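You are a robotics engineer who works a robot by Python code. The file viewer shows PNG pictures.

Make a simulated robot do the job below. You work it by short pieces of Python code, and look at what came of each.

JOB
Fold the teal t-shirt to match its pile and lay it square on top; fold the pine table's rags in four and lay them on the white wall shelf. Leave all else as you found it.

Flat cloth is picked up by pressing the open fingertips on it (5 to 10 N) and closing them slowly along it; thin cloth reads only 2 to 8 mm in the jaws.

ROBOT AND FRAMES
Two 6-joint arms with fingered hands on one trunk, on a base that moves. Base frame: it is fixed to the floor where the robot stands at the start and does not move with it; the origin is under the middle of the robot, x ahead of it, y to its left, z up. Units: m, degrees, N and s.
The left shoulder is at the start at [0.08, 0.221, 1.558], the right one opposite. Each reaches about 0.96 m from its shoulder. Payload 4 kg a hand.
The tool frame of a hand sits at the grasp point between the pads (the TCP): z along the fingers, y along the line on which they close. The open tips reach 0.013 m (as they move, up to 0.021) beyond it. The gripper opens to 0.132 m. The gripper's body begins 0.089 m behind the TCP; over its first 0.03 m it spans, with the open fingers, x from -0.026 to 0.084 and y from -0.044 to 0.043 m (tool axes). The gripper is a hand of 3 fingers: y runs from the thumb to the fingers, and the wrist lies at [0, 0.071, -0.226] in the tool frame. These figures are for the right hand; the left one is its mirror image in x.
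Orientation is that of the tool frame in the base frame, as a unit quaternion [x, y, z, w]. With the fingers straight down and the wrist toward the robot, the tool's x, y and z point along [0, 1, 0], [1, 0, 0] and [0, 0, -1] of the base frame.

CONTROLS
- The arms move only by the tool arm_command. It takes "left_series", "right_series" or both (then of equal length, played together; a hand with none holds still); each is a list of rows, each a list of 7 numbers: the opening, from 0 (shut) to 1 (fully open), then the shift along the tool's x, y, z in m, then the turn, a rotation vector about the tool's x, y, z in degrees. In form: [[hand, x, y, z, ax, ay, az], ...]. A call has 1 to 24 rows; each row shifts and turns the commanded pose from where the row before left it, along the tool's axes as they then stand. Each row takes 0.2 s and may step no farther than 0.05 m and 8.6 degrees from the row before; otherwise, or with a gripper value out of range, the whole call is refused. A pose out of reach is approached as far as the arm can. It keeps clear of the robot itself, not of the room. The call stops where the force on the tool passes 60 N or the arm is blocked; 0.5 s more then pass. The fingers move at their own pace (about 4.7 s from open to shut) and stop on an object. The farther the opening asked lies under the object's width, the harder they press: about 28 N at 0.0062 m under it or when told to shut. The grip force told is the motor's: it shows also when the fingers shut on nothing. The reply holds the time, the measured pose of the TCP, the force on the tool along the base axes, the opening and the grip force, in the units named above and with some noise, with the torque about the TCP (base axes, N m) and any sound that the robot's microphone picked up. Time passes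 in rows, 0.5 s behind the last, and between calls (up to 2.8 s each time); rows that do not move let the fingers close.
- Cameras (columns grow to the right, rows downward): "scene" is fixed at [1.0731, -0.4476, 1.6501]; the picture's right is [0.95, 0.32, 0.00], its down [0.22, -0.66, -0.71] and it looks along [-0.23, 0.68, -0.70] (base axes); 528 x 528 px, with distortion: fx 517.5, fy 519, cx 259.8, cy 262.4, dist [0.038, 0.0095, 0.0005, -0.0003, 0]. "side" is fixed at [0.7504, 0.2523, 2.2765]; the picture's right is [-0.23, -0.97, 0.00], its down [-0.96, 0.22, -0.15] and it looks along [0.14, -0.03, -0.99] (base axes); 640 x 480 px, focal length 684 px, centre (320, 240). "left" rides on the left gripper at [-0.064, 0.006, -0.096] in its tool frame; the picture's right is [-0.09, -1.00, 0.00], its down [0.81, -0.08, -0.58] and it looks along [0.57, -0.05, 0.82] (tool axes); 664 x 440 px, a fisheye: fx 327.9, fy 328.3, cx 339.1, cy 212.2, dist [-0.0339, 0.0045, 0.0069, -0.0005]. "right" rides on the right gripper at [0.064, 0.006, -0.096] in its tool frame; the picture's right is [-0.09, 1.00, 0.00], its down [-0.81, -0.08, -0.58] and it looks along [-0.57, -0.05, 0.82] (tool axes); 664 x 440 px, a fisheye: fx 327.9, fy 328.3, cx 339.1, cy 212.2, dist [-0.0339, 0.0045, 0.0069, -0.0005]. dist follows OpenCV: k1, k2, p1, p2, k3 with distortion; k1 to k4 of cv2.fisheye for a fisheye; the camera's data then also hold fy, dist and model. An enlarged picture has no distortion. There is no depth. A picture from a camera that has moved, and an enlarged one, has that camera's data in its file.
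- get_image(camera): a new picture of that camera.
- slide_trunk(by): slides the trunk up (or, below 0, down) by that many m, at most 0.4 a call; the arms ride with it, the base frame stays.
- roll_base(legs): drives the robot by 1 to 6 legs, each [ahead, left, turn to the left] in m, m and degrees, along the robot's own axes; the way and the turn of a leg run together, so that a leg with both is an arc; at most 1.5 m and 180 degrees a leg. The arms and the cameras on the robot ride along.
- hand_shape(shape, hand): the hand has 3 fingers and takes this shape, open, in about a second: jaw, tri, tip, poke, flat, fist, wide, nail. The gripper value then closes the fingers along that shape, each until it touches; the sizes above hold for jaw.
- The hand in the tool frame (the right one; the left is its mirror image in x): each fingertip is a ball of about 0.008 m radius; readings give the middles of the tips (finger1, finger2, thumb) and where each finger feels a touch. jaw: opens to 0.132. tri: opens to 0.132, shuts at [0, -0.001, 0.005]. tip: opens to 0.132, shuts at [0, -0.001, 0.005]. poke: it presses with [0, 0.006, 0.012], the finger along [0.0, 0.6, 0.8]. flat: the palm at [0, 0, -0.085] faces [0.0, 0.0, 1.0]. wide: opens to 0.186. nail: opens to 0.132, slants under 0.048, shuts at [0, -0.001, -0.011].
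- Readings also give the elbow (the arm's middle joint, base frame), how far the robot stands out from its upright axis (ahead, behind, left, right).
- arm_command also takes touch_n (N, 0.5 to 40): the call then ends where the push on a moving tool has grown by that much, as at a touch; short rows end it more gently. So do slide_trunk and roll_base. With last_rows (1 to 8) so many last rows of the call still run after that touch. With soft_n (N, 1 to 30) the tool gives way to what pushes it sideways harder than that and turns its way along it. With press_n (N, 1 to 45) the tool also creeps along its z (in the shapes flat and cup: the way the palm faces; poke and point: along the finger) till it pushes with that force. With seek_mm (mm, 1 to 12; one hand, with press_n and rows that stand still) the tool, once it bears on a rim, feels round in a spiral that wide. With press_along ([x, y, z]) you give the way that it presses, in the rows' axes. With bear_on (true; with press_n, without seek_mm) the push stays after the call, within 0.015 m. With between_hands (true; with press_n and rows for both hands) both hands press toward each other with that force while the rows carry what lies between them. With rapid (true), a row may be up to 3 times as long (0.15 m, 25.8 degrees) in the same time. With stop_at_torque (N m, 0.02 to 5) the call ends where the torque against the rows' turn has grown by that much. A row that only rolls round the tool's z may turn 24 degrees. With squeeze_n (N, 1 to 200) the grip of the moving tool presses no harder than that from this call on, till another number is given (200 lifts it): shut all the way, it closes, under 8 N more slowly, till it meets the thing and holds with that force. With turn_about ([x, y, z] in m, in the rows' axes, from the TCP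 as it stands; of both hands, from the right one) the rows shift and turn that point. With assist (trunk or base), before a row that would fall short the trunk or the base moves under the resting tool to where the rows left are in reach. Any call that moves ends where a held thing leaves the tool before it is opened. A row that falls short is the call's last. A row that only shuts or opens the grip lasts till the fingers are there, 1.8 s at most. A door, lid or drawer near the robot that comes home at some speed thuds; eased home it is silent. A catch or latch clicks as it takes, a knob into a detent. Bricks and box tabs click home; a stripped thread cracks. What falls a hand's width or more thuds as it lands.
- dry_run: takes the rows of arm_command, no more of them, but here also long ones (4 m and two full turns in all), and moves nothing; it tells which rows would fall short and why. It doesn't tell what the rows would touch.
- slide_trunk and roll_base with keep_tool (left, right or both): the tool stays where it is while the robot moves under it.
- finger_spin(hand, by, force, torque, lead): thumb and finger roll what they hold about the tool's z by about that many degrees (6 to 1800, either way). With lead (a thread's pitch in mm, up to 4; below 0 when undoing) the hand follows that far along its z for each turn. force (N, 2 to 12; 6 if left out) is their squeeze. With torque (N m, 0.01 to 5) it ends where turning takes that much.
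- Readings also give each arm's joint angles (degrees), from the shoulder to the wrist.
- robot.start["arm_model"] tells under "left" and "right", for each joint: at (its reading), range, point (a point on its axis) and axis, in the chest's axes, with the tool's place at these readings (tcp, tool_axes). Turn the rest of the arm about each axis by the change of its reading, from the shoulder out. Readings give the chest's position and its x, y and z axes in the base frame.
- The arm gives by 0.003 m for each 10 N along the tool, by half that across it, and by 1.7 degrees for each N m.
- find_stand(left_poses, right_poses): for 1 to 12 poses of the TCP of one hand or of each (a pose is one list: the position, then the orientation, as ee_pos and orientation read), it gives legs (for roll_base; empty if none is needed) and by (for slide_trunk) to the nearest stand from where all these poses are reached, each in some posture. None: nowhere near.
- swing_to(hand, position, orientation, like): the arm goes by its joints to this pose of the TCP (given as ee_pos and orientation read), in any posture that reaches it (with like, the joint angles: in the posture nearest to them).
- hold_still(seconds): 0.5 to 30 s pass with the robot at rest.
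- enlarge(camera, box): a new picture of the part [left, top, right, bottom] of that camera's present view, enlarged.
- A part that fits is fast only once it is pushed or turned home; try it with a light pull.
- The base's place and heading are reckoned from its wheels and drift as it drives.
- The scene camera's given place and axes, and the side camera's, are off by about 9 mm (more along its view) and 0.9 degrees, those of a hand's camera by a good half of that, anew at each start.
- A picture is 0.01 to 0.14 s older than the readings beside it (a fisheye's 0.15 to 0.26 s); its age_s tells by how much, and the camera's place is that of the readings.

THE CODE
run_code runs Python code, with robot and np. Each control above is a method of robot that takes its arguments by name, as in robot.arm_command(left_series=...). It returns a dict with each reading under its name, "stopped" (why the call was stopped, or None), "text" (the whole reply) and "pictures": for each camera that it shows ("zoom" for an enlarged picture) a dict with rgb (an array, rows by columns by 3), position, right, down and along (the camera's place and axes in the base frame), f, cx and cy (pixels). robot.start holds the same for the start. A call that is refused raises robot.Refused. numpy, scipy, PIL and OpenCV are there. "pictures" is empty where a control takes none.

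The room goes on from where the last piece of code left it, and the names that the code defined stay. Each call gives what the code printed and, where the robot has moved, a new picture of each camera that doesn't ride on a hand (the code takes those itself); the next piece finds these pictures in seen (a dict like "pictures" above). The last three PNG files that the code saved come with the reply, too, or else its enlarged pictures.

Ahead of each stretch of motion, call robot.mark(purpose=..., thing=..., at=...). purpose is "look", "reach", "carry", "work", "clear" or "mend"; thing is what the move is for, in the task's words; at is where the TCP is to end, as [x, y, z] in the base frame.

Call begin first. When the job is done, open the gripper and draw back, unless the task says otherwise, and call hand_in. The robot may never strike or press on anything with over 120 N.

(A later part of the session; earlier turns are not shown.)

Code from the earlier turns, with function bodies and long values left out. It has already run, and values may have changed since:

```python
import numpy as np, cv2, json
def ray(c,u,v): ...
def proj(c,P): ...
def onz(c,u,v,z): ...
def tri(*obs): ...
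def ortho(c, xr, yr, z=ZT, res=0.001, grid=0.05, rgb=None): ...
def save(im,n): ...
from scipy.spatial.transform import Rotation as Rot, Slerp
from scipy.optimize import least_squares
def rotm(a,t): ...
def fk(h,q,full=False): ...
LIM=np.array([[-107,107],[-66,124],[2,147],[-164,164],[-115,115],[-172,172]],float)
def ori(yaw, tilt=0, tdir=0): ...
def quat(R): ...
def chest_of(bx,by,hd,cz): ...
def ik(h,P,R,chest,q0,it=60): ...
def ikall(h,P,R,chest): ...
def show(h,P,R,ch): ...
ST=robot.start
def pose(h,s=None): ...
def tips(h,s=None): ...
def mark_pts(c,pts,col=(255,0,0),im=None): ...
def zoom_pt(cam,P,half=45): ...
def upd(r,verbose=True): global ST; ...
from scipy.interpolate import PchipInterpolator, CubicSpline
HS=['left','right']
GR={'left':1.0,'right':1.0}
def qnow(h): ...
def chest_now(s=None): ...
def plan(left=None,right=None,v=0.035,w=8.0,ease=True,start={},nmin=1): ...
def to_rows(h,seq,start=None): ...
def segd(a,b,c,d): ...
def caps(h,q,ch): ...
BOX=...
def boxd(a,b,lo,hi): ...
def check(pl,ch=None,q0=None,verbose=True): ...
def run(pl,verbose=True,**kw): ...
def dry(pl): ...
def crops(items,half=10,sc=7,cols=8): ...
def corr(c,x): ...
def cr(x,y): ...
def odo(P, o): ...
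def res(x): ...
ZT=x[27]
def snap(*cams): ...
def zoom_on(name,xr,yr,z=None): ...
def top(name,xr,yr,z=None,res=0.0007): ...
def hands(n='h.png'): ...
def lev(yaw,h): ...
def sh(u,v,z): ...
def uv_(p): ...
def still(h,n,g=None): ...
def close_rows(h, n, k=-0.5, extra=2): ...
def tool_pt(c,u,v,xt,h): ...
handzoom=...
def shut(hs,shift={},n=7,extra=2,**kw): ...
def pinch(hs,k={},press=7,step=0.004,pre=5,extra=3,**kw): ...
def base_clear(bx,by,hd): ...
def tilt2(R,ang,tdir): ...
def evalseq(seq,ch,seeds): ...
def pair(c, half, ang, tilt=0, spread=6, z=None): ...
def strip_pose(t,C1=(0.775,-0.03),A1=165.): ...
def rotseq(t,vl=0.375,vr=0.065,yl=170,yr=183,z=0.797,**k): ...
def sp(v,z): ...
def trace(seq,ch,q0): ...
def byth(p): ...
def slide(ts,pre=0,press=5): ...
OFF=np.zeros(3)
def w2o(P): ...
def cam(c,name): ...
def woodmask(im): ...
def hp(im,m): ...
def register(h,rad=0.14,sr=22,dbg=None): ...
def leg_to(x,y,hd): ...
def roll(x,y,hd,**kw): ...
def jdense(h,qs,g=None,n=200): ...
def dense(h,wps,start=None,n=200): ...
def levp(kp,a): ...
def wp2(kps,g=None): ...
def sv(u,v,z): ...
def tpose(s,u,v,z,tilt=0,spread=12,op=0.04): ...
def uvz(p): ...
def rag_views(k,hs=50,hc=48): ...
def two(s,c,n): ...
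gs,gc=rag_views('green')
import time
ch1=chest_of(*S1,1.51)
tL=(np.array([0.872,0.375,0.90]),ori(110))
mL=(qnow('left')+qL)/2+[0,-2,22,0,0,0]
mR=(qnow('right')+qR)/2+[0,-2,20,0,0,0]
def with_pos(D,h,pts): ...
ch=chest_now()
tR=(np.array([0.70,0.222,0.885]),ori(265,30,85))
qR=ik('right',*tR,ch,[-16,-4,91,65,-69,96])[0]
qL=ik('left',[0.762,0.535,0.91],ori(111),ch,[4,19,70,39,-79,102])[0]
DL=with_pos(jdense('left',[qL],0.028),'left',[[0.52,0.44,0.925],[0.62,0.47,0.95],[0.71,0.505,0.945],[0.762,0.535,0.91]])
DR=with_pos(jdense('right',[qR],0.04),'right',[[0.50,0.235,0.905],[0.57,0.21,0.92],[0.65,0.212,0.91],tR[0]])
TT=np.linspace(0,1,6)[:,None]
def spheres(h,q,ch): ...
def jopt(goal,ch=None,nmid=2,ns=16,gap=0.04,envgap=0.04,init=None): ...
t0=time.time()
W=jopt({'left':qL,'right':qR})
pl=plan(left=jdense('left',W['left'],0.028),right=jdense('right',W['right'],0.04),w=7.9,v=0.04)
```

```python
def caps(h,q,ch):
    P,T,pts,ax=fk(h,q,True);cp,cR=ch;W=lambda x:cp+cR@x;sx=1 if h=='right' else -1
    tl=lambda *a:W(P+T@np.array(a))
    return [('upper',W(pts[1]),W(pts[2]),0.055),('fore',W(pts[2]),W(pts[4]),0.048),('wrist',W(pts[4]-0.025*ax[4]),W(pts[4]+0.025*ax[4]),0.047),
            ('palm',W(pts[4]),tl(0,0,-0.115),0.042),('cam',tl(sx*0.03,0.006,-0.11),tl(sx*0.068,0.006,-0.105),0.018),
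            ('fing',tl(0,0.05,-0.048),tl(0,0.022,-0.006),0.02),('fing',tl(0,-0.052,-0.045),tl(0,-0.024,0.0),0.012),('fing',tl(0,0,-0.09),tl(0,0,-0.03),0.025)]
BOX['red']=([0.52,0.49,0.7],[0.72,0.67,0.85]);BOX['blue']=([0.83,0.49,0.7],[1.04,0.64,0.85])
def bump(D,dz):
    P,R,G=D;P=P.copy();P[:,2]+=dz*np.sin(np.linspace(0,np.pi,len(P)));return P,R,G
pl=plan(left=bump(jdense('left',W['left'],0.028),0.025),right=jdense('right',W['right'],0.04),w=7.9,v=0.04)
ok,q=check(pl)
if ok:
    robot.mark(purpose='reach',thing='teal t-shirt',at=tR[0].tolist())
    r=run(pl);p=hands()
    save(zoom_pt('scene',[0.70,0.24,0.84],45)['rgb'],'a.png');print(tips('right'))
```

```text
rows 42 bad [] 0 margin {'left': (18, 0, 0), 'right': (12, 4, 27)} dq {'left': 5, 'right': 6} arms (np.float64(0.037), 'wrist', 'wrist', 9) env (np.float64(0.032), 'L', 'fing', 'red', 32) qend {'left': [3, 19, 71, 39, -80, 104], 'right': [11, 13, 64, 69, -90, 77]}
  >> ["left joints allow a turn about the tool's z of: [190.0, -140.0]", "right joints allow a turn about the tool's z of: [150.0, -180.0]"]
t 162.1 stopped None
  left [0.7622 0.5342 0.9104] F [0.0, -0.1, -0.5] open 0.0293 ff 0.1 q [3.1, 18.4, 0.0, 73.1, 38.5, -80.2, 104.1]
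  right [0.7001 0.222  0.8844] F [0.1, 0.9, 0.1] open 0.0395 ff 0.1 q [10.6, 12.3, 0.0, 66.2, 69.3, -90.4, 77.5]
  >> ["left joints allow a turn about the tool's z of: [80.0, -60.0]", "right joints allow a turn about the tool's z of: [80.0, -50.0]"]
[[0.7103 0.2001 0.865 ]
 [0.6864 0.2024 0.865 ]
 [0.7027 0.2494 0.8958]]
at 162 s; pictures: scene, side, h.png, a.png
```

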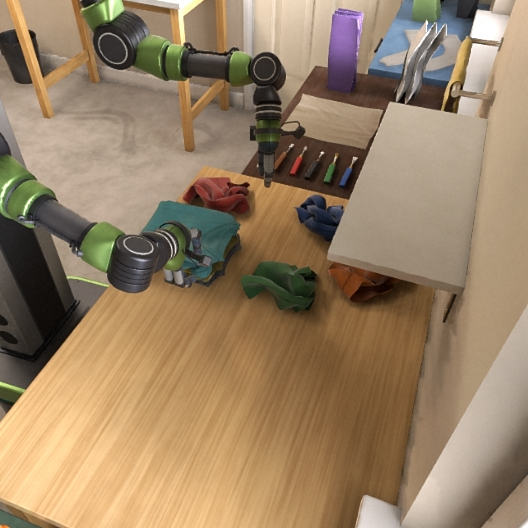

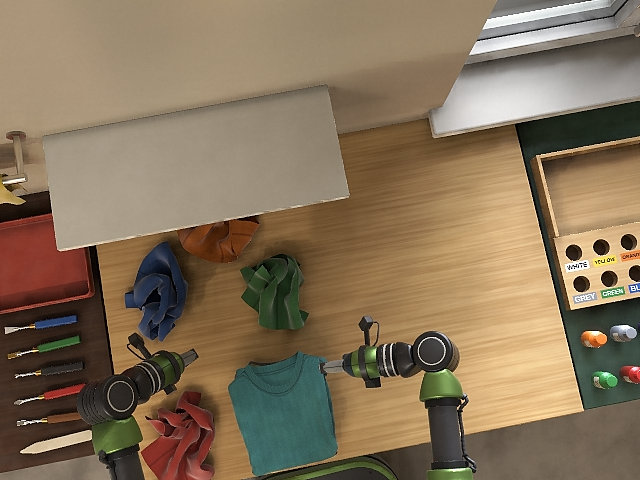

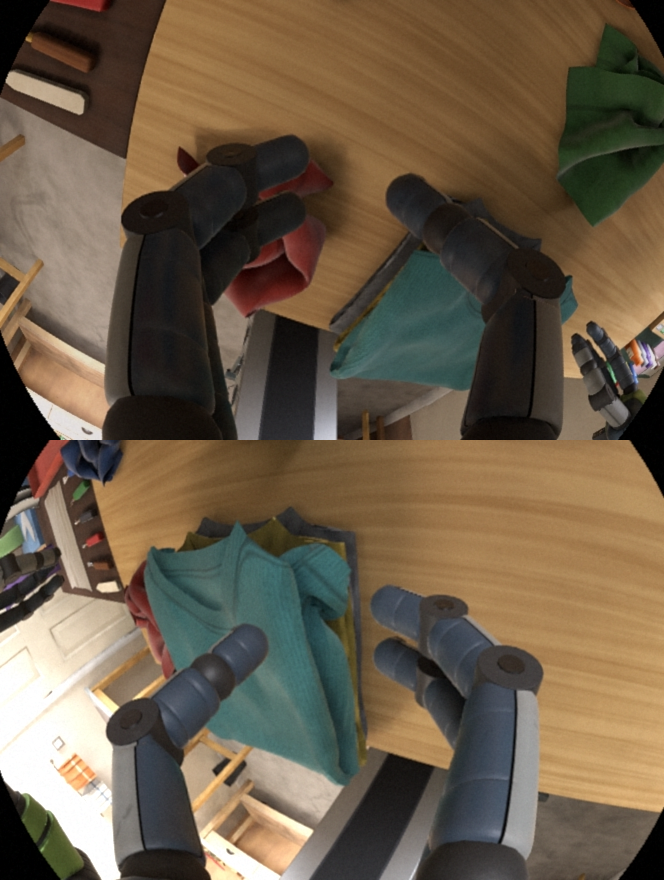

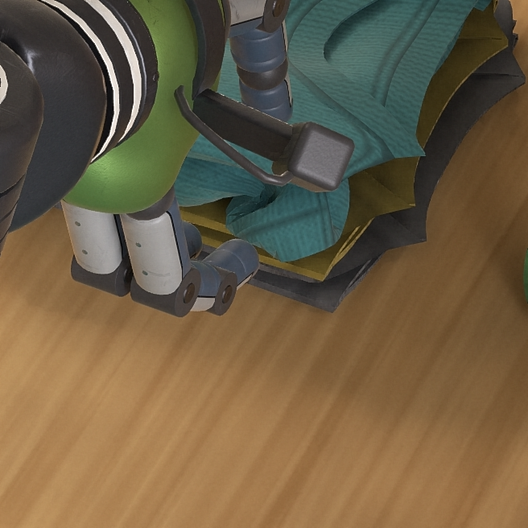

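```python
p0,R0=pose('right');f0=tips('right')[:2].mean(0);mv=lambda f:p0+np.array(f)-f0
pl=plan(right=[(mv([0.702,0.218,0.828]),R0),(mv([0.702,0.248,0.826]),R0)],v=0.009)
robot.mark(purpose='work',thing='teal t-shirt',at=pl['right'][-1][0].tolist())
r=run(pl)
pl=plan(right=[(mv([0.702,0.215,0.835]),R0),([0.76,0.215,0.89],ori(250,12,75)),([0.815,0.245,0.895],ori(235),0.028)],v=0.022);ok,q=check(pl)
robot.mark(purpose='reach',thing='green rag',at=[0.815,0.245,0.895])
r=run(pl)
r=roll(0.27,0.19,0.0,keep_tool='right')
g=[register(h,0.2) for h in HS]
p=hands()
save(zoom_pt('scene',[0.64,0.33,0.83],70)['rgb'],'a.png')
```

```text
t 164.6 stopped None
  left [0.7622 0.534  0.9105] F [0.1, 0.2, -0.2] open 0.0293 ff 0.1 q [3.1, 18.4, 0.0, 73.2, 38.5, -80.3, 104.1]
  right [0.7036 0.2684 0.8461] F [0.6, -0.3, 0.6] open 0.0399 ff 0.1 q [4.5, 14.8, 0.0, 55.9, 71.2, -82.2, 72.1]
  >> ["right joints allow a turn about the tool's z of: [80.0, -270.0]"]
rows 10 bad [] 0 margin {'right': (30, 4, 1)} dq {'right': 8} arms (np.float64(0.186), 'fing', 'fing', 9) env (np.float64(-0.018), 'R', 'fing', 'pile', 0) qend {'right': [-6, 26, 59, 33, -60, 121]}
t 167.6 stopped None
  left [0.7622 0.5344 0.9104] F [-0.2, 0.0, -0.6] open 0.0293 ff 0.0 q [3.1, 18.3, 0.0, 73.3, 38.5, -80.3, 104.1]
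  right [0.8151 0.2458 0.8948] F [-0.4, -0.4, -0.2] open 0.0281 ff 0.1 q [-5.9, 24.7, 0.0, 60.9, 33.6, -60.7, 121.6]
  >> ["right joints allow a turn about the tool's z of: [30.0, -60.0]"]
t 172.2 stopped None
  left [0.868  0.3716 0.9106] F [-0.9, 0.7, 0.2] open 0.0293 ff 0.1 q [3.1, 18.4, 0.0, 73.2, 38.5, -80.3, 104.1]
  right [0.8112 0.2483 0.8949] F [-0.1, -0.5, 0.2] open 0.0281 ff 0.0 q [-27.5, 15.2, 0.0, 74.9, 21.3, -55.2, 145.7]
[0.2646, 0.1903, -0.3] []
left at [0.8393 0.3612] odo-minus-fixed (np.float64(-0.002), np.float64(0.0)) ncc 0.78 px 28558 row [0.46 0.51 0.57 0.66 0.73 0.77 0.77 0.73 0.67 0.61 0.56 0.5 ]
right at [0.7896 0.2554] odo-minus-fixed (np.float64(-0.004), np.float64(0.003)) ncc 0.68 px 16024 row [0.57 0.59 0.6  0.62 0.66 0.68 0.62 0.55 0.5  0.45 0.43 0.41]
at 172 s; pictures: scene, side, h.png, a.png
```

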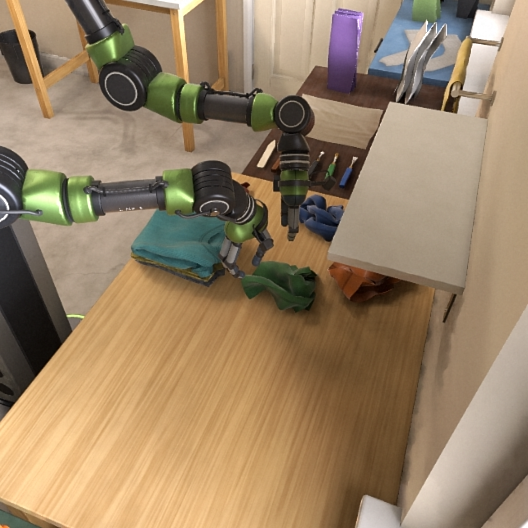

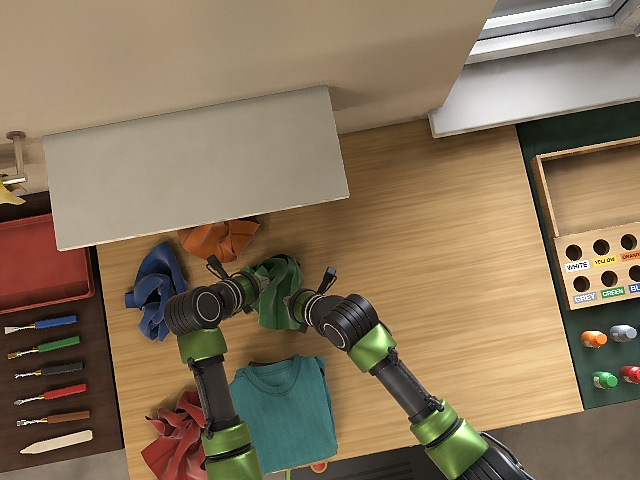

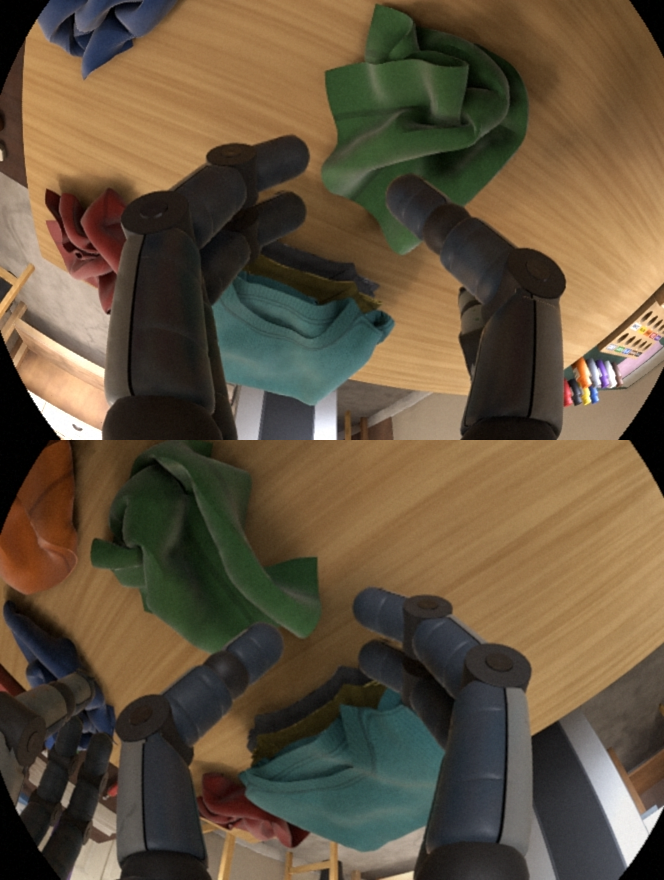

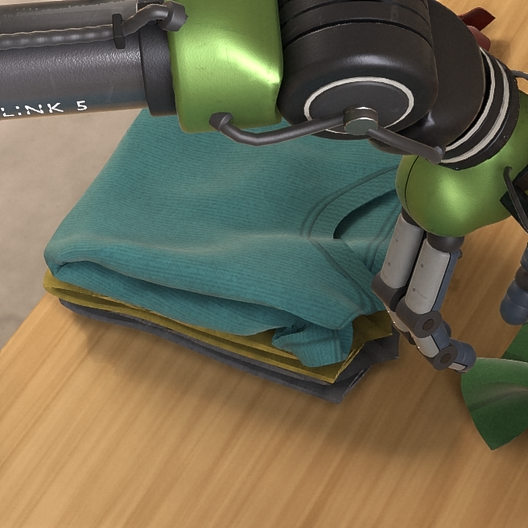

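```python
OFF[:]+=[-0.003,0.001,0]
save(top('side',(0.48,0.82),(0.18,0.5),0.828,res=0.0005),'b.png')
def hzoom(h,box): return cam(robot.enlarge(camera=h,box=box)['pictures']['zoom'],h)
zl=hzoom('left',[290,0,550,260]);zr=hzoom('right',[80,0,340,260])
save(np.hstack([zl['rgb'],zr['rgb']]),'a.png')
def shiftcam(c,dv): 
    d=dict(c);d['position']=np.array(c['position'])+dv;return d
gs=shiftcam(gs,np.array([-0.003,0.001,0]));gc=shiftcam(gc,np.array([-0.003,0.001,0]))
print('A',tri((gs,478,340),(gc,80,359),(p['right'],317,117)))
print('B',tri((gs,151,259),(p['left'],326,70)))
```

```text
A (array([0.8138, 0.2557, 0.7805]), [0.0007, 0.002, 0.0017])
B (array([0.8822, 0.392 , 0.7725]), [0.0003, 0.0003])
at 172 s; pictures: b.png, a.png
```

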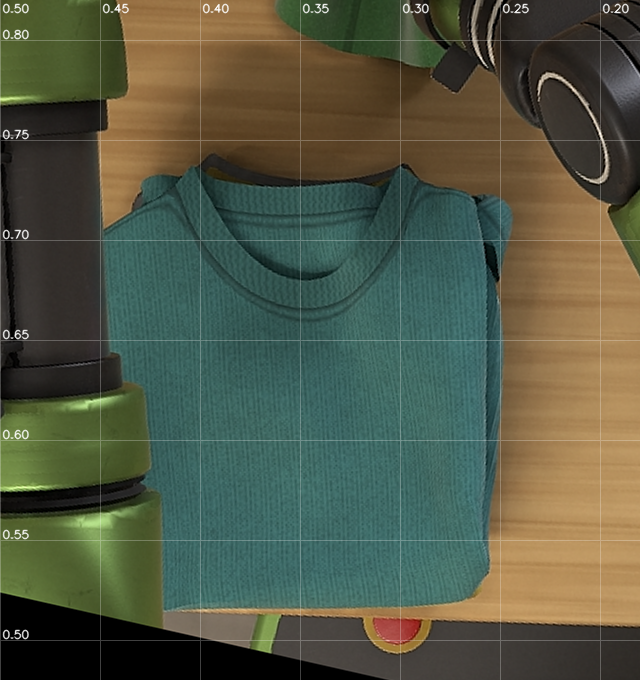

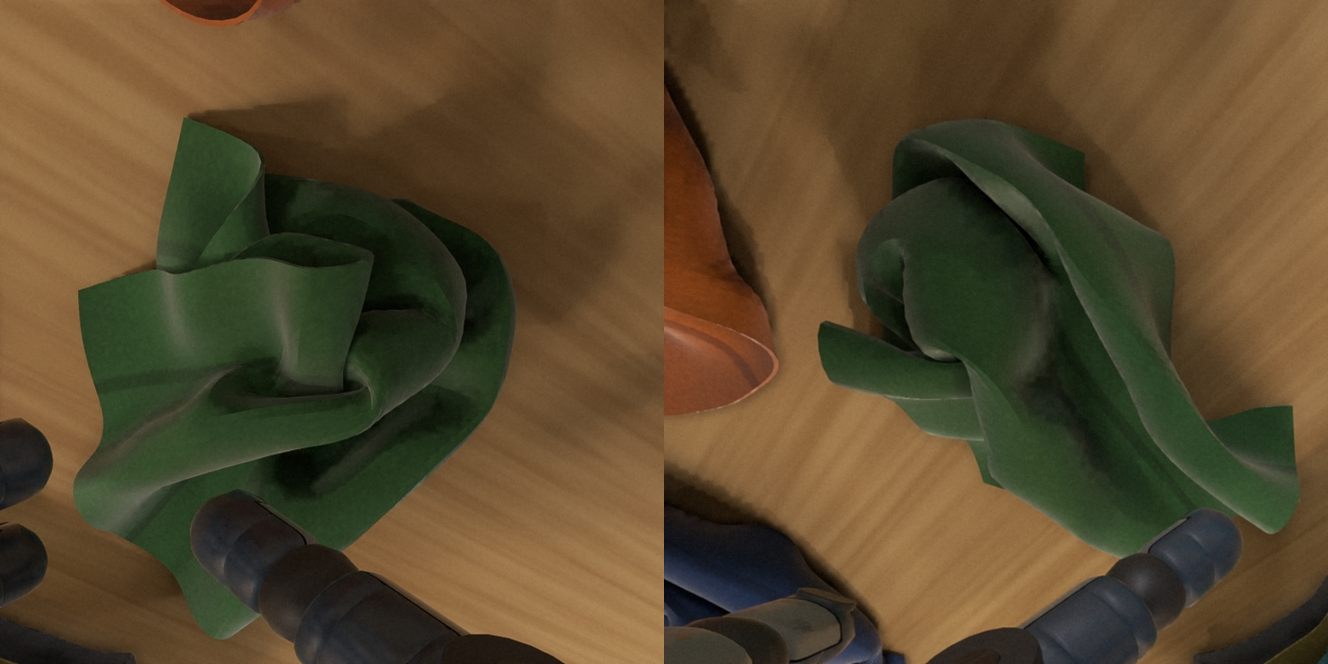

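```python
def hv(deg): return np.array([np.cos(np.radians(deg)),np.sin(np.radians(deg)),0])
def by_thumb(P,R,op): return np.array(P,float)-R@np.array([0,-(op/2+0.009),0.004])
def by_fing(P,R,op): return np.array(P,float)-R@np.array([0,(op/2+0.008),0.005])
A=np.array([0.814,0.2557,0]);B=np.array([0.882,0.391,0])
RL=lev(100,'left');RR=lev(248,'right');op=0.024
tB=B+0.026*hv(-90);tA=A+0.022*hv(80)
Z=lambda z:np.array([0,0,z])
Lw=[(by_thumb(tB+0.014*hv(90)+Z(0.84),RL,op),RL,op),(by_thumb(tB+0.008*hv(90)+Z(0.812),RL,op),RL,op),(by_thumb(tB+Z(0.797),RL,op),RL,op)]
Rw=[(by_thumb(tA-0.036*hv(80)+Z(0.84),RR,op),RR,op),(by_thumb(tA-0.026*hv(80)+Z(0.812),RR,op),RR,op),(by_thumb(tA-0.004*hv(80)+Z(0.798),RR,op),RR,op)]
pl=plan(left=Lw,right=Rw,v=0.014);ok,q=check(pl)
if ok:
    robot.mark(purpose='reach',thing='green rag',at=Lw[-1][0].tolist())
    r=run(pl);hz=handzoom(box=[170,30,510,330])
    save(zoom_pt('scene',[0.84,0.3,0.80],55)['rgb'],'a.png')
```

```text
rows 12 bad [] 0 margin {'left': (28, 2, 11), 'right': (28, 5, 0)} dq {'left': 5, 'right': 4} arms (np.float64(0.036), 'fing', 'fing', 0) env (np.float64(0.031), 'L', 'fing', 'blue', 8) qend {'left': [4, 33, 30, 43, -66, 77], 'right': [-27, 24, 46, 36, -45, 118]}
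t 175.9 stopped None
  left [0.8791 0.3846 0.8019] F [0.0, 0.7, -1.2] open 0.0255 ff 0.0 q [4.2, 31.4, 0.0, 33.6, 42.4, -67.1, 78.2]
  right [0.8094 0.2541 0.8022] F [0.0, -0.3, 0.3] open 0.0236 ff 0.1 q [-27.1, 22.8, 0.0, 47.9, 35.2, -45.0, 119.3]
  >> ["left joints allow a turn about the tool's z of: [10.0, -70.0]", "right joints allow a turn about the tool's z of: [30.0, -40.0]"]
at 176 s; pictures: scene, side, h.png, a.png
```

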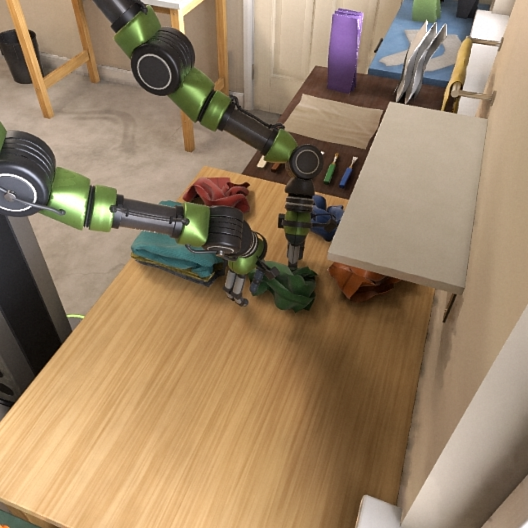

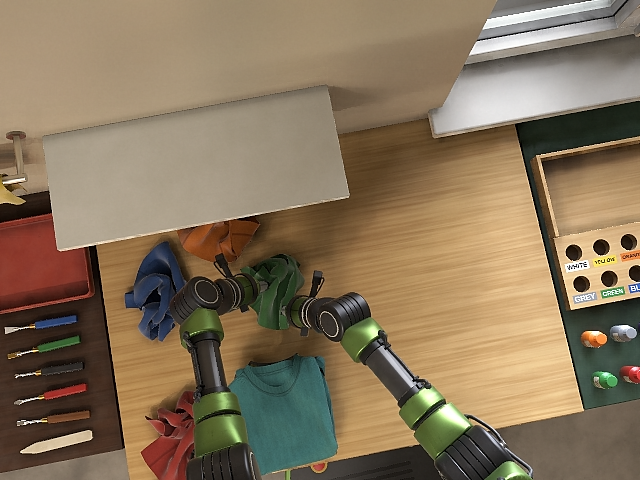

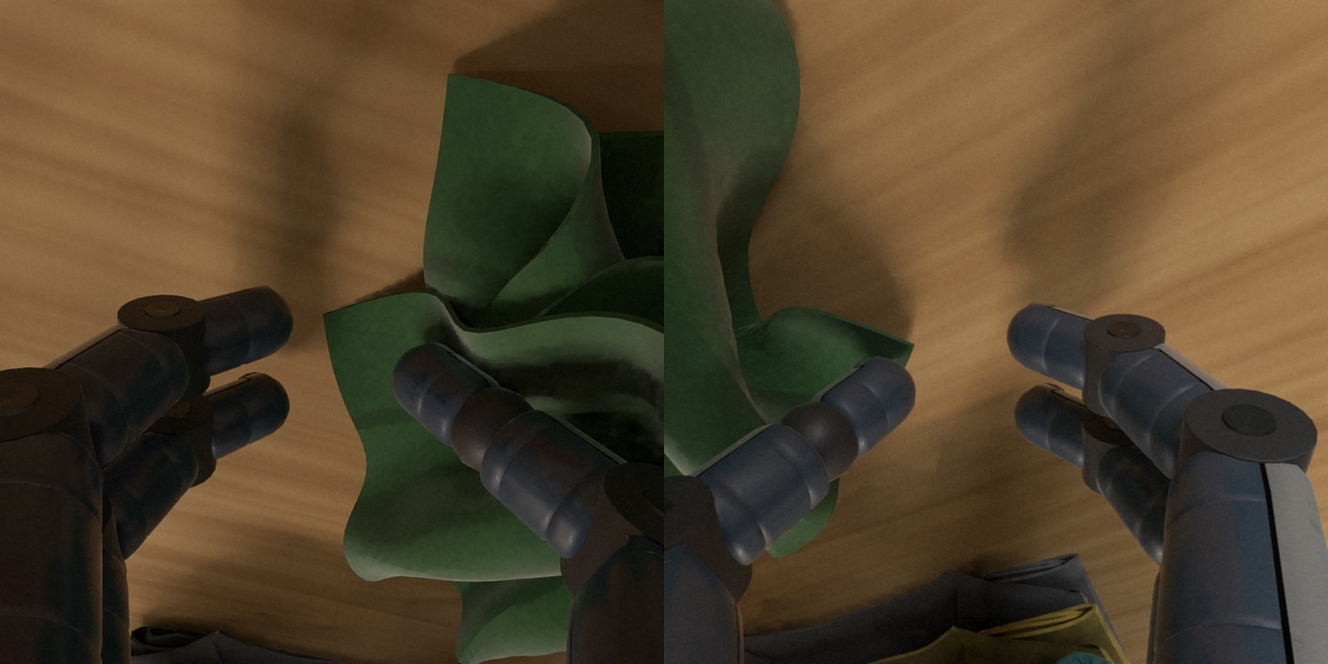

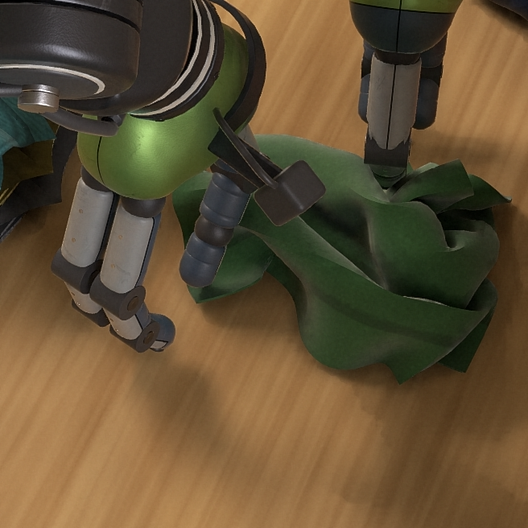

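```python
zS=cam(zoom_pt('scene',[0.84,0.3,0.80],55),'scene')
print('A',tri((hz['right'],249,345),(zS,197,304)),onz(hz['right'],249,345,ZT+0.002))
print('edge kink',tri((hz['right'],113,310),(zS,268,276)))
print('ridge',tri((hz['right'],112,556),(zS,176,205)))
print('B',onz(hz['left'],324,314,ZT+0.002))
for h in HS: print(tips(h))
```

```text
A (array([0.8211, 0.2617, 0.7871]), [0.0012, 0.0012]) [0.8184 0.2635 0.7839]
edge kink (array([0.8466, 0.285 , 0.7908]), [0.0023, 0.0023])
ridge (array([0.8078, 0.2882, 0.8314]), [0.0083, 0.0083])
B [0.8872 0.3917 0.7839]
[[0.8874 0.4071 0.7963]
 [0.8636 0.4021 0.7977]
 [0.8831 0.3644 0.7974]]
[[0.813  0.2306 0.7981]
 [0.7907 0.2397 0.7979]
 [0.818  0.2735 0.7983]]
at 176 s; pictures: 300_zoom.png
```

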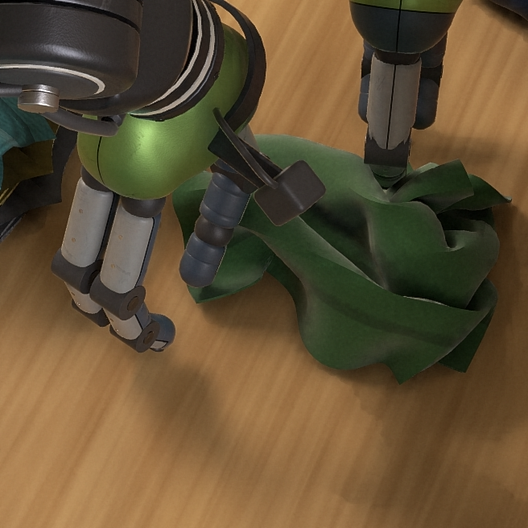

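```python
pL,RL=pose('left');pR,RR=pose('right')
pl=plan(left=[(pL+[0.003,0,0],RL),(pL+[0.006,0.001,0],RL)],right=[(pR+[0.008,0.005,0.005],RR),(pR+[0.009,0.014,0.001],RR)],v=0.006)
r=run(pl,verbose=False)
robot.mark(purpose='work',thing='green rag',at=pose('left')[0].tolist())
r=pinch(HS,pre=6,press=7)
hz=handzoom(box=[170,30,510,330])
save(zoom_pt('scene',[0.84,0.3,0.80],55)['rgb'],'a.png')
```

```text
>> ["left joints allow a turn about the tool's z of: [0.0, -70.0]", "right joints allow a turn about the tool's z of: [30.0, -30.0]"]
t 180.4 stopped stopped in row 8 (left hand): the held thing left the tool; the commanded pose is now the measured one
  left [0.8866 0.3862 0.7935] F [-1.0, 0.4, 9.8] open 0.0171 ff 0.0 q [4.4, 41.2, 0.0, 12.8, 46.4, -59.2, 69.3]
  right [0.8201 0.2688 0.796 ] F [-0.4, -1.8, 6.2] open 0.0152 ff 0.0 q [-27.9, 28.1, 0.0, 37.9, 38.5, -40.5, 115.7]
left [[-0.0128, 0.0146, 0.0054], [0.0121, 0.0154, 0.0049], [-0.0001, -0.0141, 0.0029]]
right [[0.0118, 0.0153, 0.0053], [-0.0123, 0.0162, 0.0044], [0.0, -0.0178, 0.0053]]
at 181 s; pictures: scene, side, h.png, a.png
```

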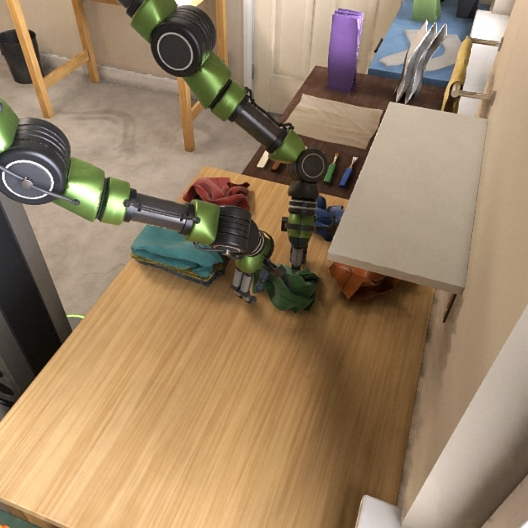

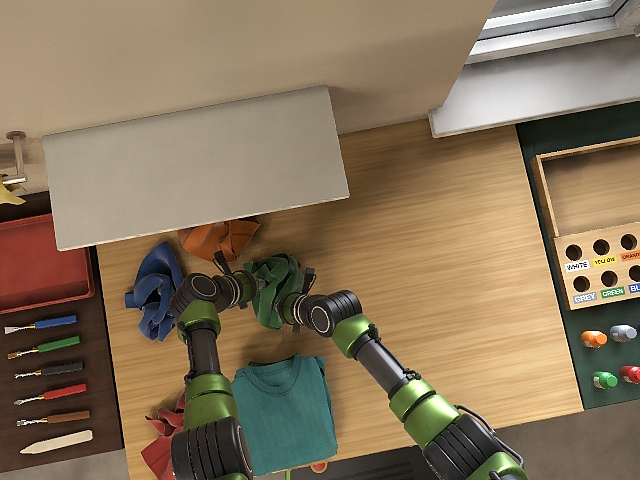

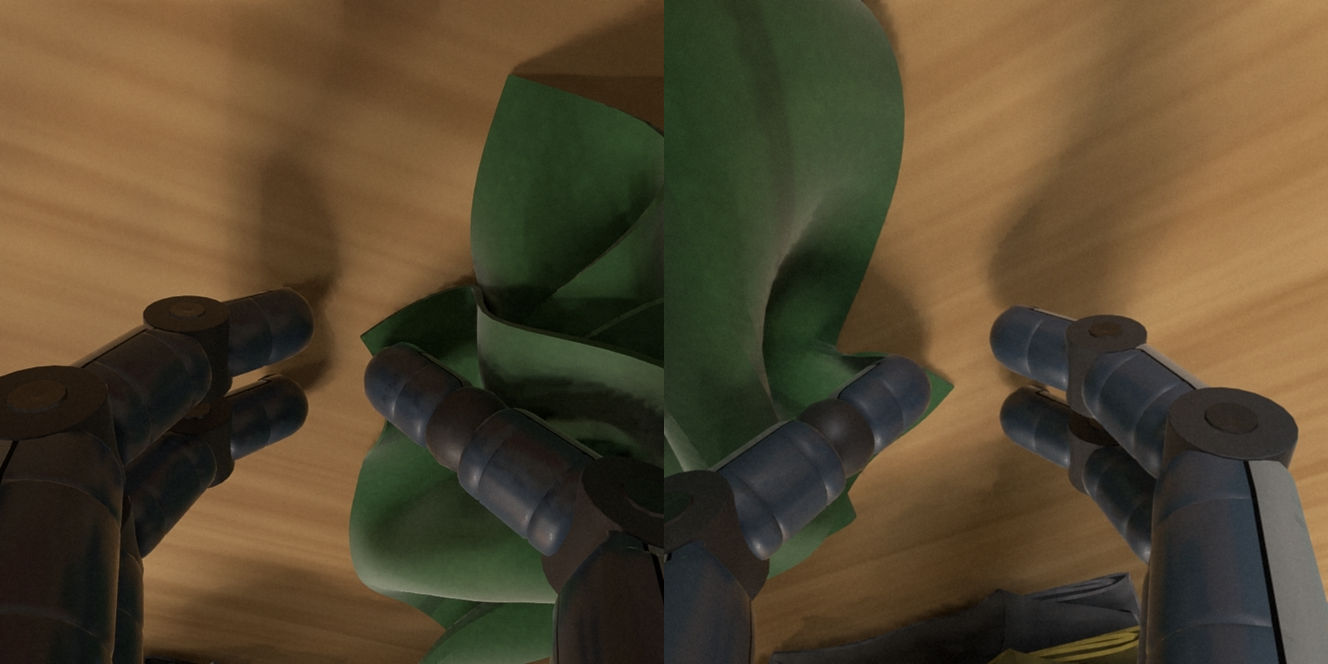

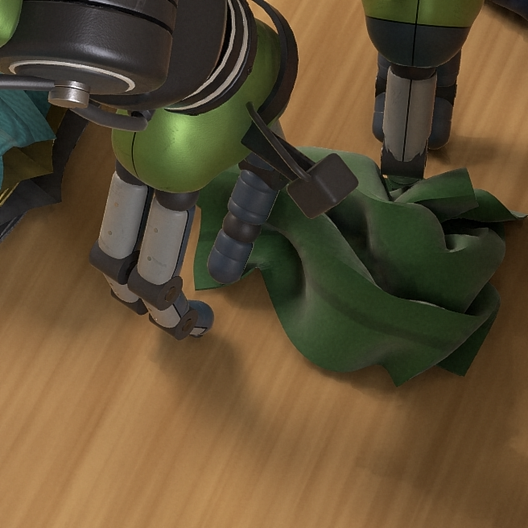

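```python
for h in HS: GR[h]=ST[h+'_opening']/0.132
zS=cam(zoom_pt('scene',[0.84,0.3,0.80],55),'scene')
print('A',tri((hz['right'],290,386),(zS,195,289)),onz(hz['right'],290,386,ZT+0.002))
print('B',onz(hz['left'],361,338,ZT+0.002),onz(hz['left'],361,338,ZT+0.006),'edges',onz(hz['left'],415,302,ZT+0.003),onz(hz['left'],385,425,ZT+0.003))
for h in HS: print(tips(h))
print(ST['chest position'],ST['text'][-700:])
save(np.hstack([hzoom('left',[300,140,440,280])['rgb'],hzoom('right',[230,140,370,280])['rgb']]),'a.png')
```

```text
A (array([0.8169, 0.2722, 0.7845]), [0.0007, 0.0007]) [0.8159 0.2728 0.7839]
B [0.8948 0.3835 0.7839] [0.8967 0.3843 0.7879] edges [0.9076 0.3745 0.7849] [0.8718 0.3695 0.7849]
[[0.8966 0.4029 0.7884]
 [0.872  0.3993 0.7889]
 [0.8892 0.3724 0.7903]]
[[0.8253 0.2501 0.791 ]
 [0.8026 0.2584 0.7918]
 [0.8268 0.2852 0.7905]]
[0.2667, 0.1917, 1.5106] ce: 0.0
right_shape: jaw
right_fingertips: [[0.0118, 0.0153, 0.0053], [-0.0123, 0.0162, 0.0044], [0.0, -0.0178, 0.0053]]
right_joint angles: [-27.9, 28.1, 0.0, 37.9, 38.5, -40.5, 115.7]
right_elbow: [0.529, 0.068, 1.198]
left joints allow a turn about the tool's z of: [0.0, -70.0]
right joints allow a turn about the tool's z of: [30.0, -20.0]
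trunk travel left (down, up): [-0.763, 0.077]
robot x, y, heading: [0.2645, 0.1903, -0.3]
stands out: [0.71, 0.29, 0.33, 0.32]
chest position: [0.2667, 0.1917, 1.5106]
chest axes: [[1.0, -0.0029, -0.0015], [0.0029, 1.0, -0.0004], [0.0015, 0.0004, 1.0]]
stopped in row 8 (left hand): the held thing left the tool; the commanded pose is now the measured one
at 181 s; pictures: a.png
```

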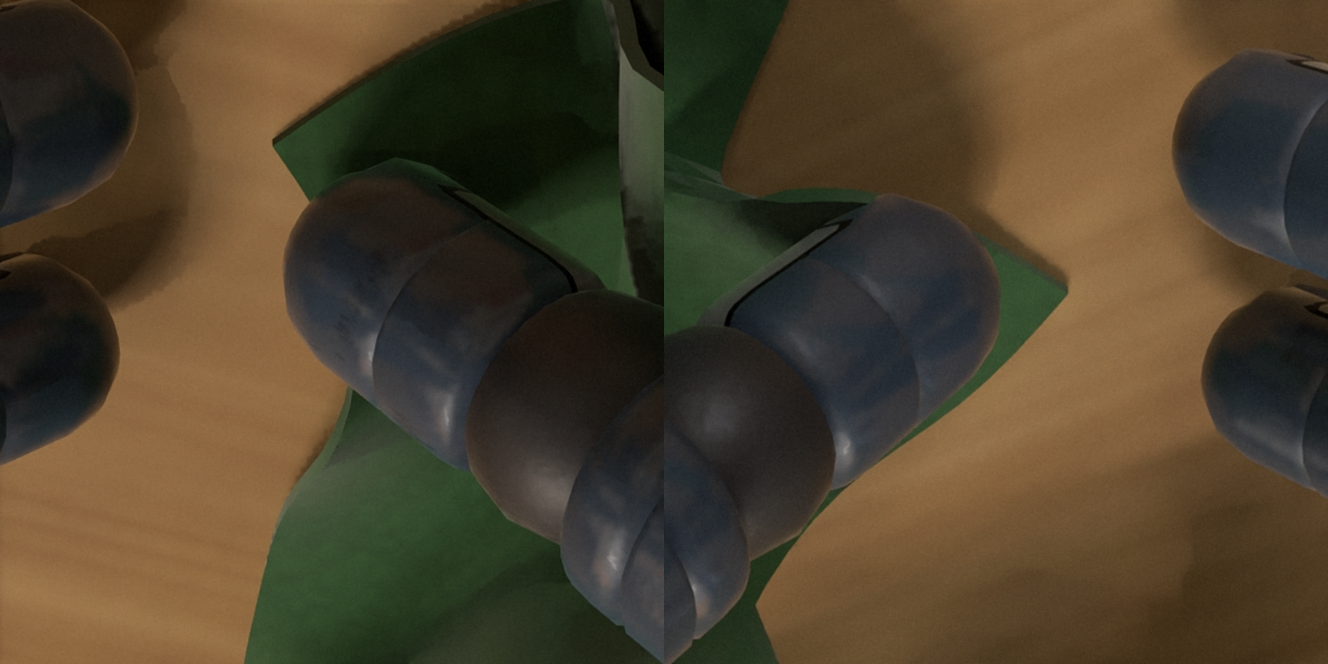

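```python
robot.mark(purpose='mend',thing='green rag',at=pose('left')[0].tolist())
r=upd(robot.slide_trunk(by=-0.05,keep_tool='both'),False)
def thumb_path(h,pts,R,ops,n=3):
    # thumb tip goes through pts while the opening goes through ops
    t0=tips(h)[2];o0=ST[h+'_opening'];R0=pose(h)[1];out=[];N=len(pts)*n
    P=PchipInterpolator(np.arange(len(pts)+1),np.vstack([t0]+pts));O_=PchipInterpolator(np.arange(len(pts)+1),[o0]+list(ops));S_=Slerp([0,len(pts)],Rot.from_matrix([R0,R]))
    for s in np.arange(1,N+1)/n:
        Rr=S_(s).as_matrix();out.append((by_thumb(P(s),Rr,float(O_(s))),Rr,float(O_(s))/0.132))
    return out
RL=lev(92,'left');t0=tips('left')[2]
pl={'left':thumb_path('left',[t0+[0,0.004,0.012],t0+[0,0.002,0.016],np.array([0.889,0.358,0.803]),np.array([0.889,0.356,0.796])],RL,[0.04,0.07,0.07,0.07])}
ok,q=check(pl)
if ok:
    r=run(pl)
    z=hzoom('left',[250,60,560,330]);save(z['rgb'],'a.png');print(tips('left'))
```

```text
rows 12 bad [] 0 margin {'left': (34, 4, 5)} dq {'left': 2} arms (np.float64(0.036), 'fing', 'fing', 10) env (np.float64(0.009), 'L', 'fing', 'blue', 5) qend {'left': [6, 31, 43, 39, -80, 77]}
t 185.4 stopped None
  left [0.8845 0.3997 0.7972] F [0.1, 1.0, 0.3] open 0.0695 ff 0.1 q [5.9, 29.6, 0.0, 44.9, 39.5, -80.3, 77.6]
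  right [0.8199 0.2691 0.7957] F [-0.3, -1.0, 5.0] open 0.0156 ff 0.1 q [-28.0, 22.4, 0.0, 56.2, 31.4, -50.9, 125.8]
  >> ["left joints allow a turn about the tool's z of: [30.0, -80.0]"]
[[0.8946 0.4418 0.7917]
 [0.8708 0.4421 0.7932]
 [0.8859 0.3551 0.7913]]
at 185 s; pictures: scene, side, a.png
```

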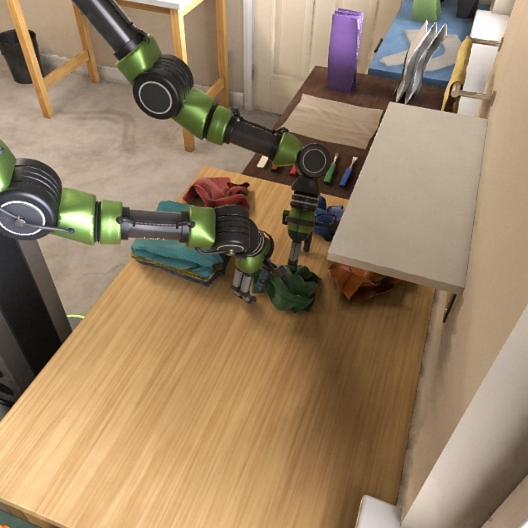

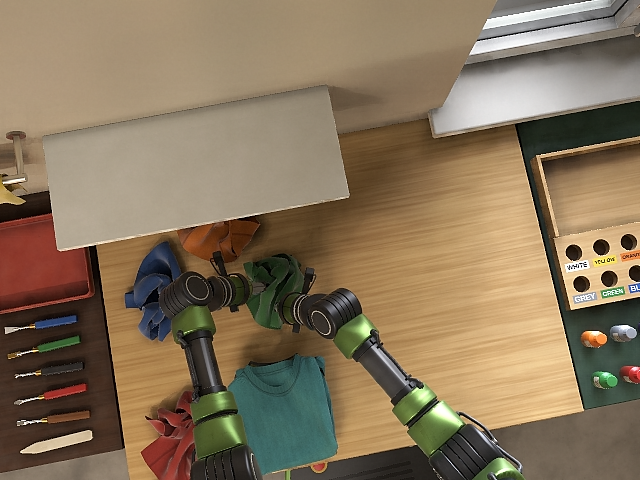

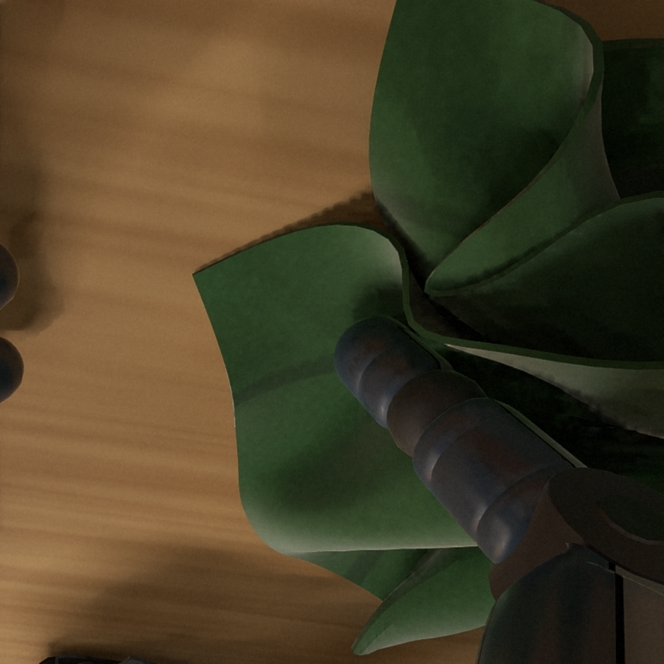

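```python
Bc=onz(z,193,274,ZT+0.002);print(Bc,onz(z,350,226,ZT+0.004),onz(z,238,480,ZT+0.004),np.linalg.norm(Bc[:2]-tips('left')[2][:2]))
```

```text
[0.8973 0.3986 0.7839] [0.9132 0.3685 0.7859] [0.8375 0.3763 0.7859] 0.044980769749736964
at 185 s; pictures: none, as the robot has not moved
```

```python
t0=tips('left')[2];RL=lev(88,'left')
pl={'left':thumb_path('left',[t0+[0.001,0.003,0.012],np.array([0.891,0.368,0.801])],RL,[0.07,0.066],2)}
r=run(pl,verbose=False)
robot.mark(purpose='work',thing='green rag',at=[0.891,0.375,0.794])
r=pinch(['left'],{'left':-0.5},pre=5,press=7,step=0.006)
t0=tips('right')[2];RR=lev(240,'right')
if not r['stopped']:
    pl={'right':thumb_path('right',[t0+[-0.001,-0.003,0.012],t0+[0,0,0.018]],RR,[0.035,0.062])}
    ok,q=check(pl);robot.mark(purpose='mend',thing='green rag',at=pl['right'][-1][0].tolist());r=run(pl)
hz={'left':hzoom('left',[220,60,480,320]),'right':hzoom('right',[120,60,420,330])};save(np.hstack([hz[h]['rgb'] for h in HS]),'h.png')
zS=cam(zoom_pt('scene',[0.84,0.3,0.80],55),'scene');save(zS['rgb'],'a.png');print(tips('right'))
```

```text
>> ["left joints allow a turn about the tool's z of: [20.0, -80.0]"]
t 192.0 stopped None
  left [0.8934 0.3773 0.7937] F [0.5, 1.5, 5.3] open 0.0 ff 28.2 q [3.3, 33.2, 0.0, 38.2, 39.4, -78.5, 74.2]
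  right [0.8198 0.2691 0.7958] F [-0.6, -0.3, 4.8] open 0.0156 ff 0.2 q [-28.0, 22.5, 0.0, 56.0, 31.4, -50.9, 125.7]
left [[-0.0119, 0.0023, 0.004], [0.0117, 0.0026, 0.0054], [0.0, 0.0002, 0.0012]]
rows 6 bad [] 0 margin {'right': (35, 5, 5)} dq {'right': 2} arms (np.float64(0.027), 'fing', 'fing', 0) env (np.float64(0.028), 'R', 'fing', 'pile', 5) qend {'right': [-27, 17, 66, 25, -53, 137]}
t 194.0 stopped None
  left [0.8934 0.3774 0.7936] F [0.7, 1.0, 4.8] open 0.0 ff 28.2 q [3.3, 33.0, 0.0, 38.6, 39.4, -78.6, 74.2]
  right [0.8063 0.2495 0.8125] F [-0.3, 0.5, -0.1] open 0.0619 ff 0.0 q [-27.7, 16.8, 0.0, 67.5, 24.8, -52.8, 138.0]
  >> ["right joints allow a turn about the tool's z of: [20.0, -90.0]"]
[[0.7971 0.2096 0.8087]
 [0.7759 0.2211 0.8085]
 [0.8266 0.2835 0.8072]]
at 194 s; pictures: scene, side, h.png, a.png
```

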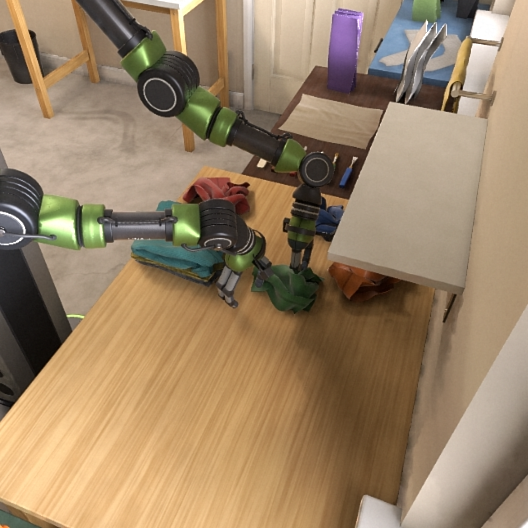

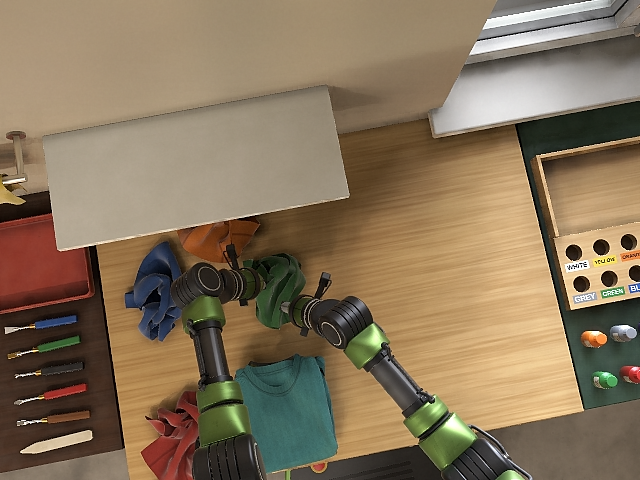

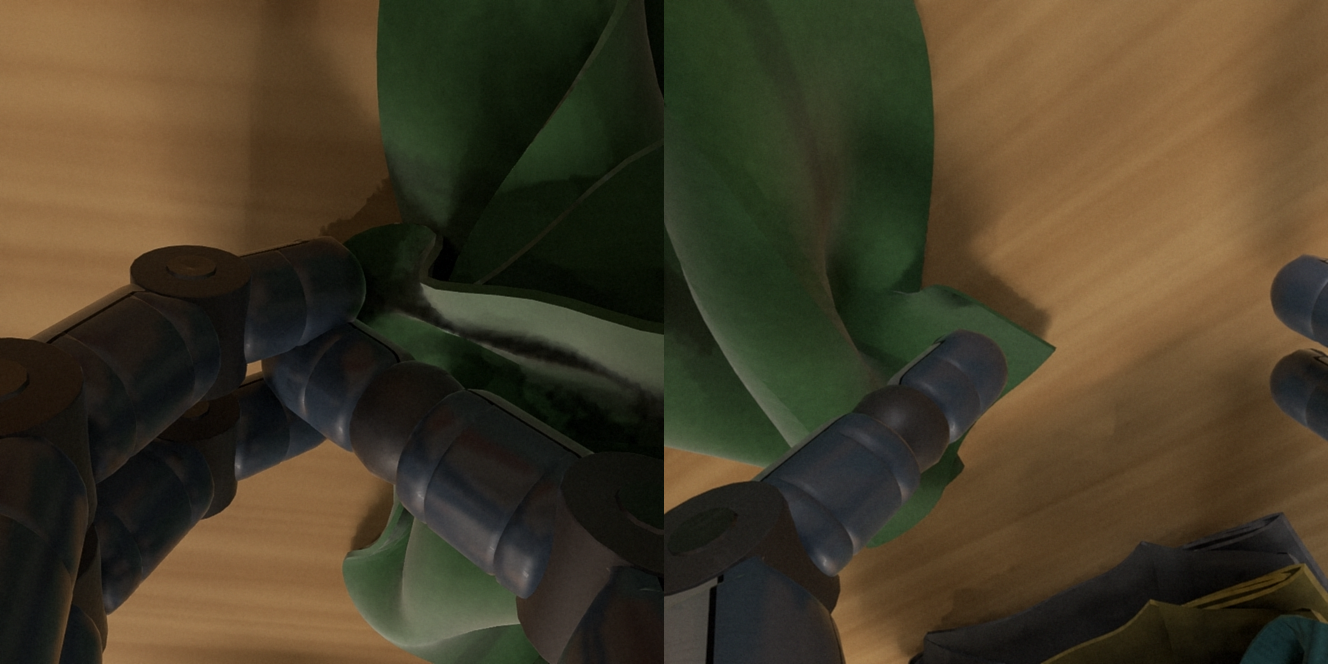

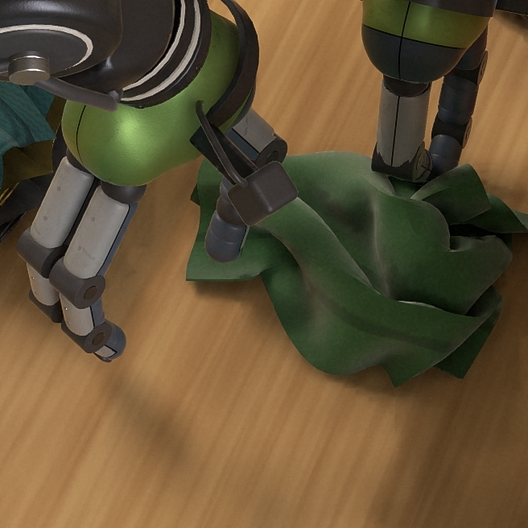

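```python
print('A',tri((hz['right'],390,348),(zS,188,278)),onz(hz['right'],390,348,ZT+0.002))
print('kink',tri((hz['right'],268,287),(zS,258,274)))
print('near edge',tri((hz['right'],298,466),(zS,192,197)))
print(tips('left'))
zz=hzoom('right',[60,200,260,400]);save(np.hstack([zz['rgb'],hzoom('left',[290,110,430,250])['rgb']]),'a.png')
save(zoom_pt('side',[0.87,0.33,0.79],45)['rgb'],'b.png')
```

```text
A (array([0.8145, 0.2676, 0.7968]), [0.0013, 0.0013]) [0.8081 0.2752 0.7839]
kink (array([0.8412, 0.2873, 0.7864]), [0.0021, 0.0021])
near edge (array([0.803 , 0.3078, 0.8051]), [0.0005, 0.0005])
[[0.9054 0.3794 0.7897]
 [0.8812 0.3792 0.7883]
 [0.8934 0.3776 0.7924]]
at 194 s; pictures: a.png, b.png
```

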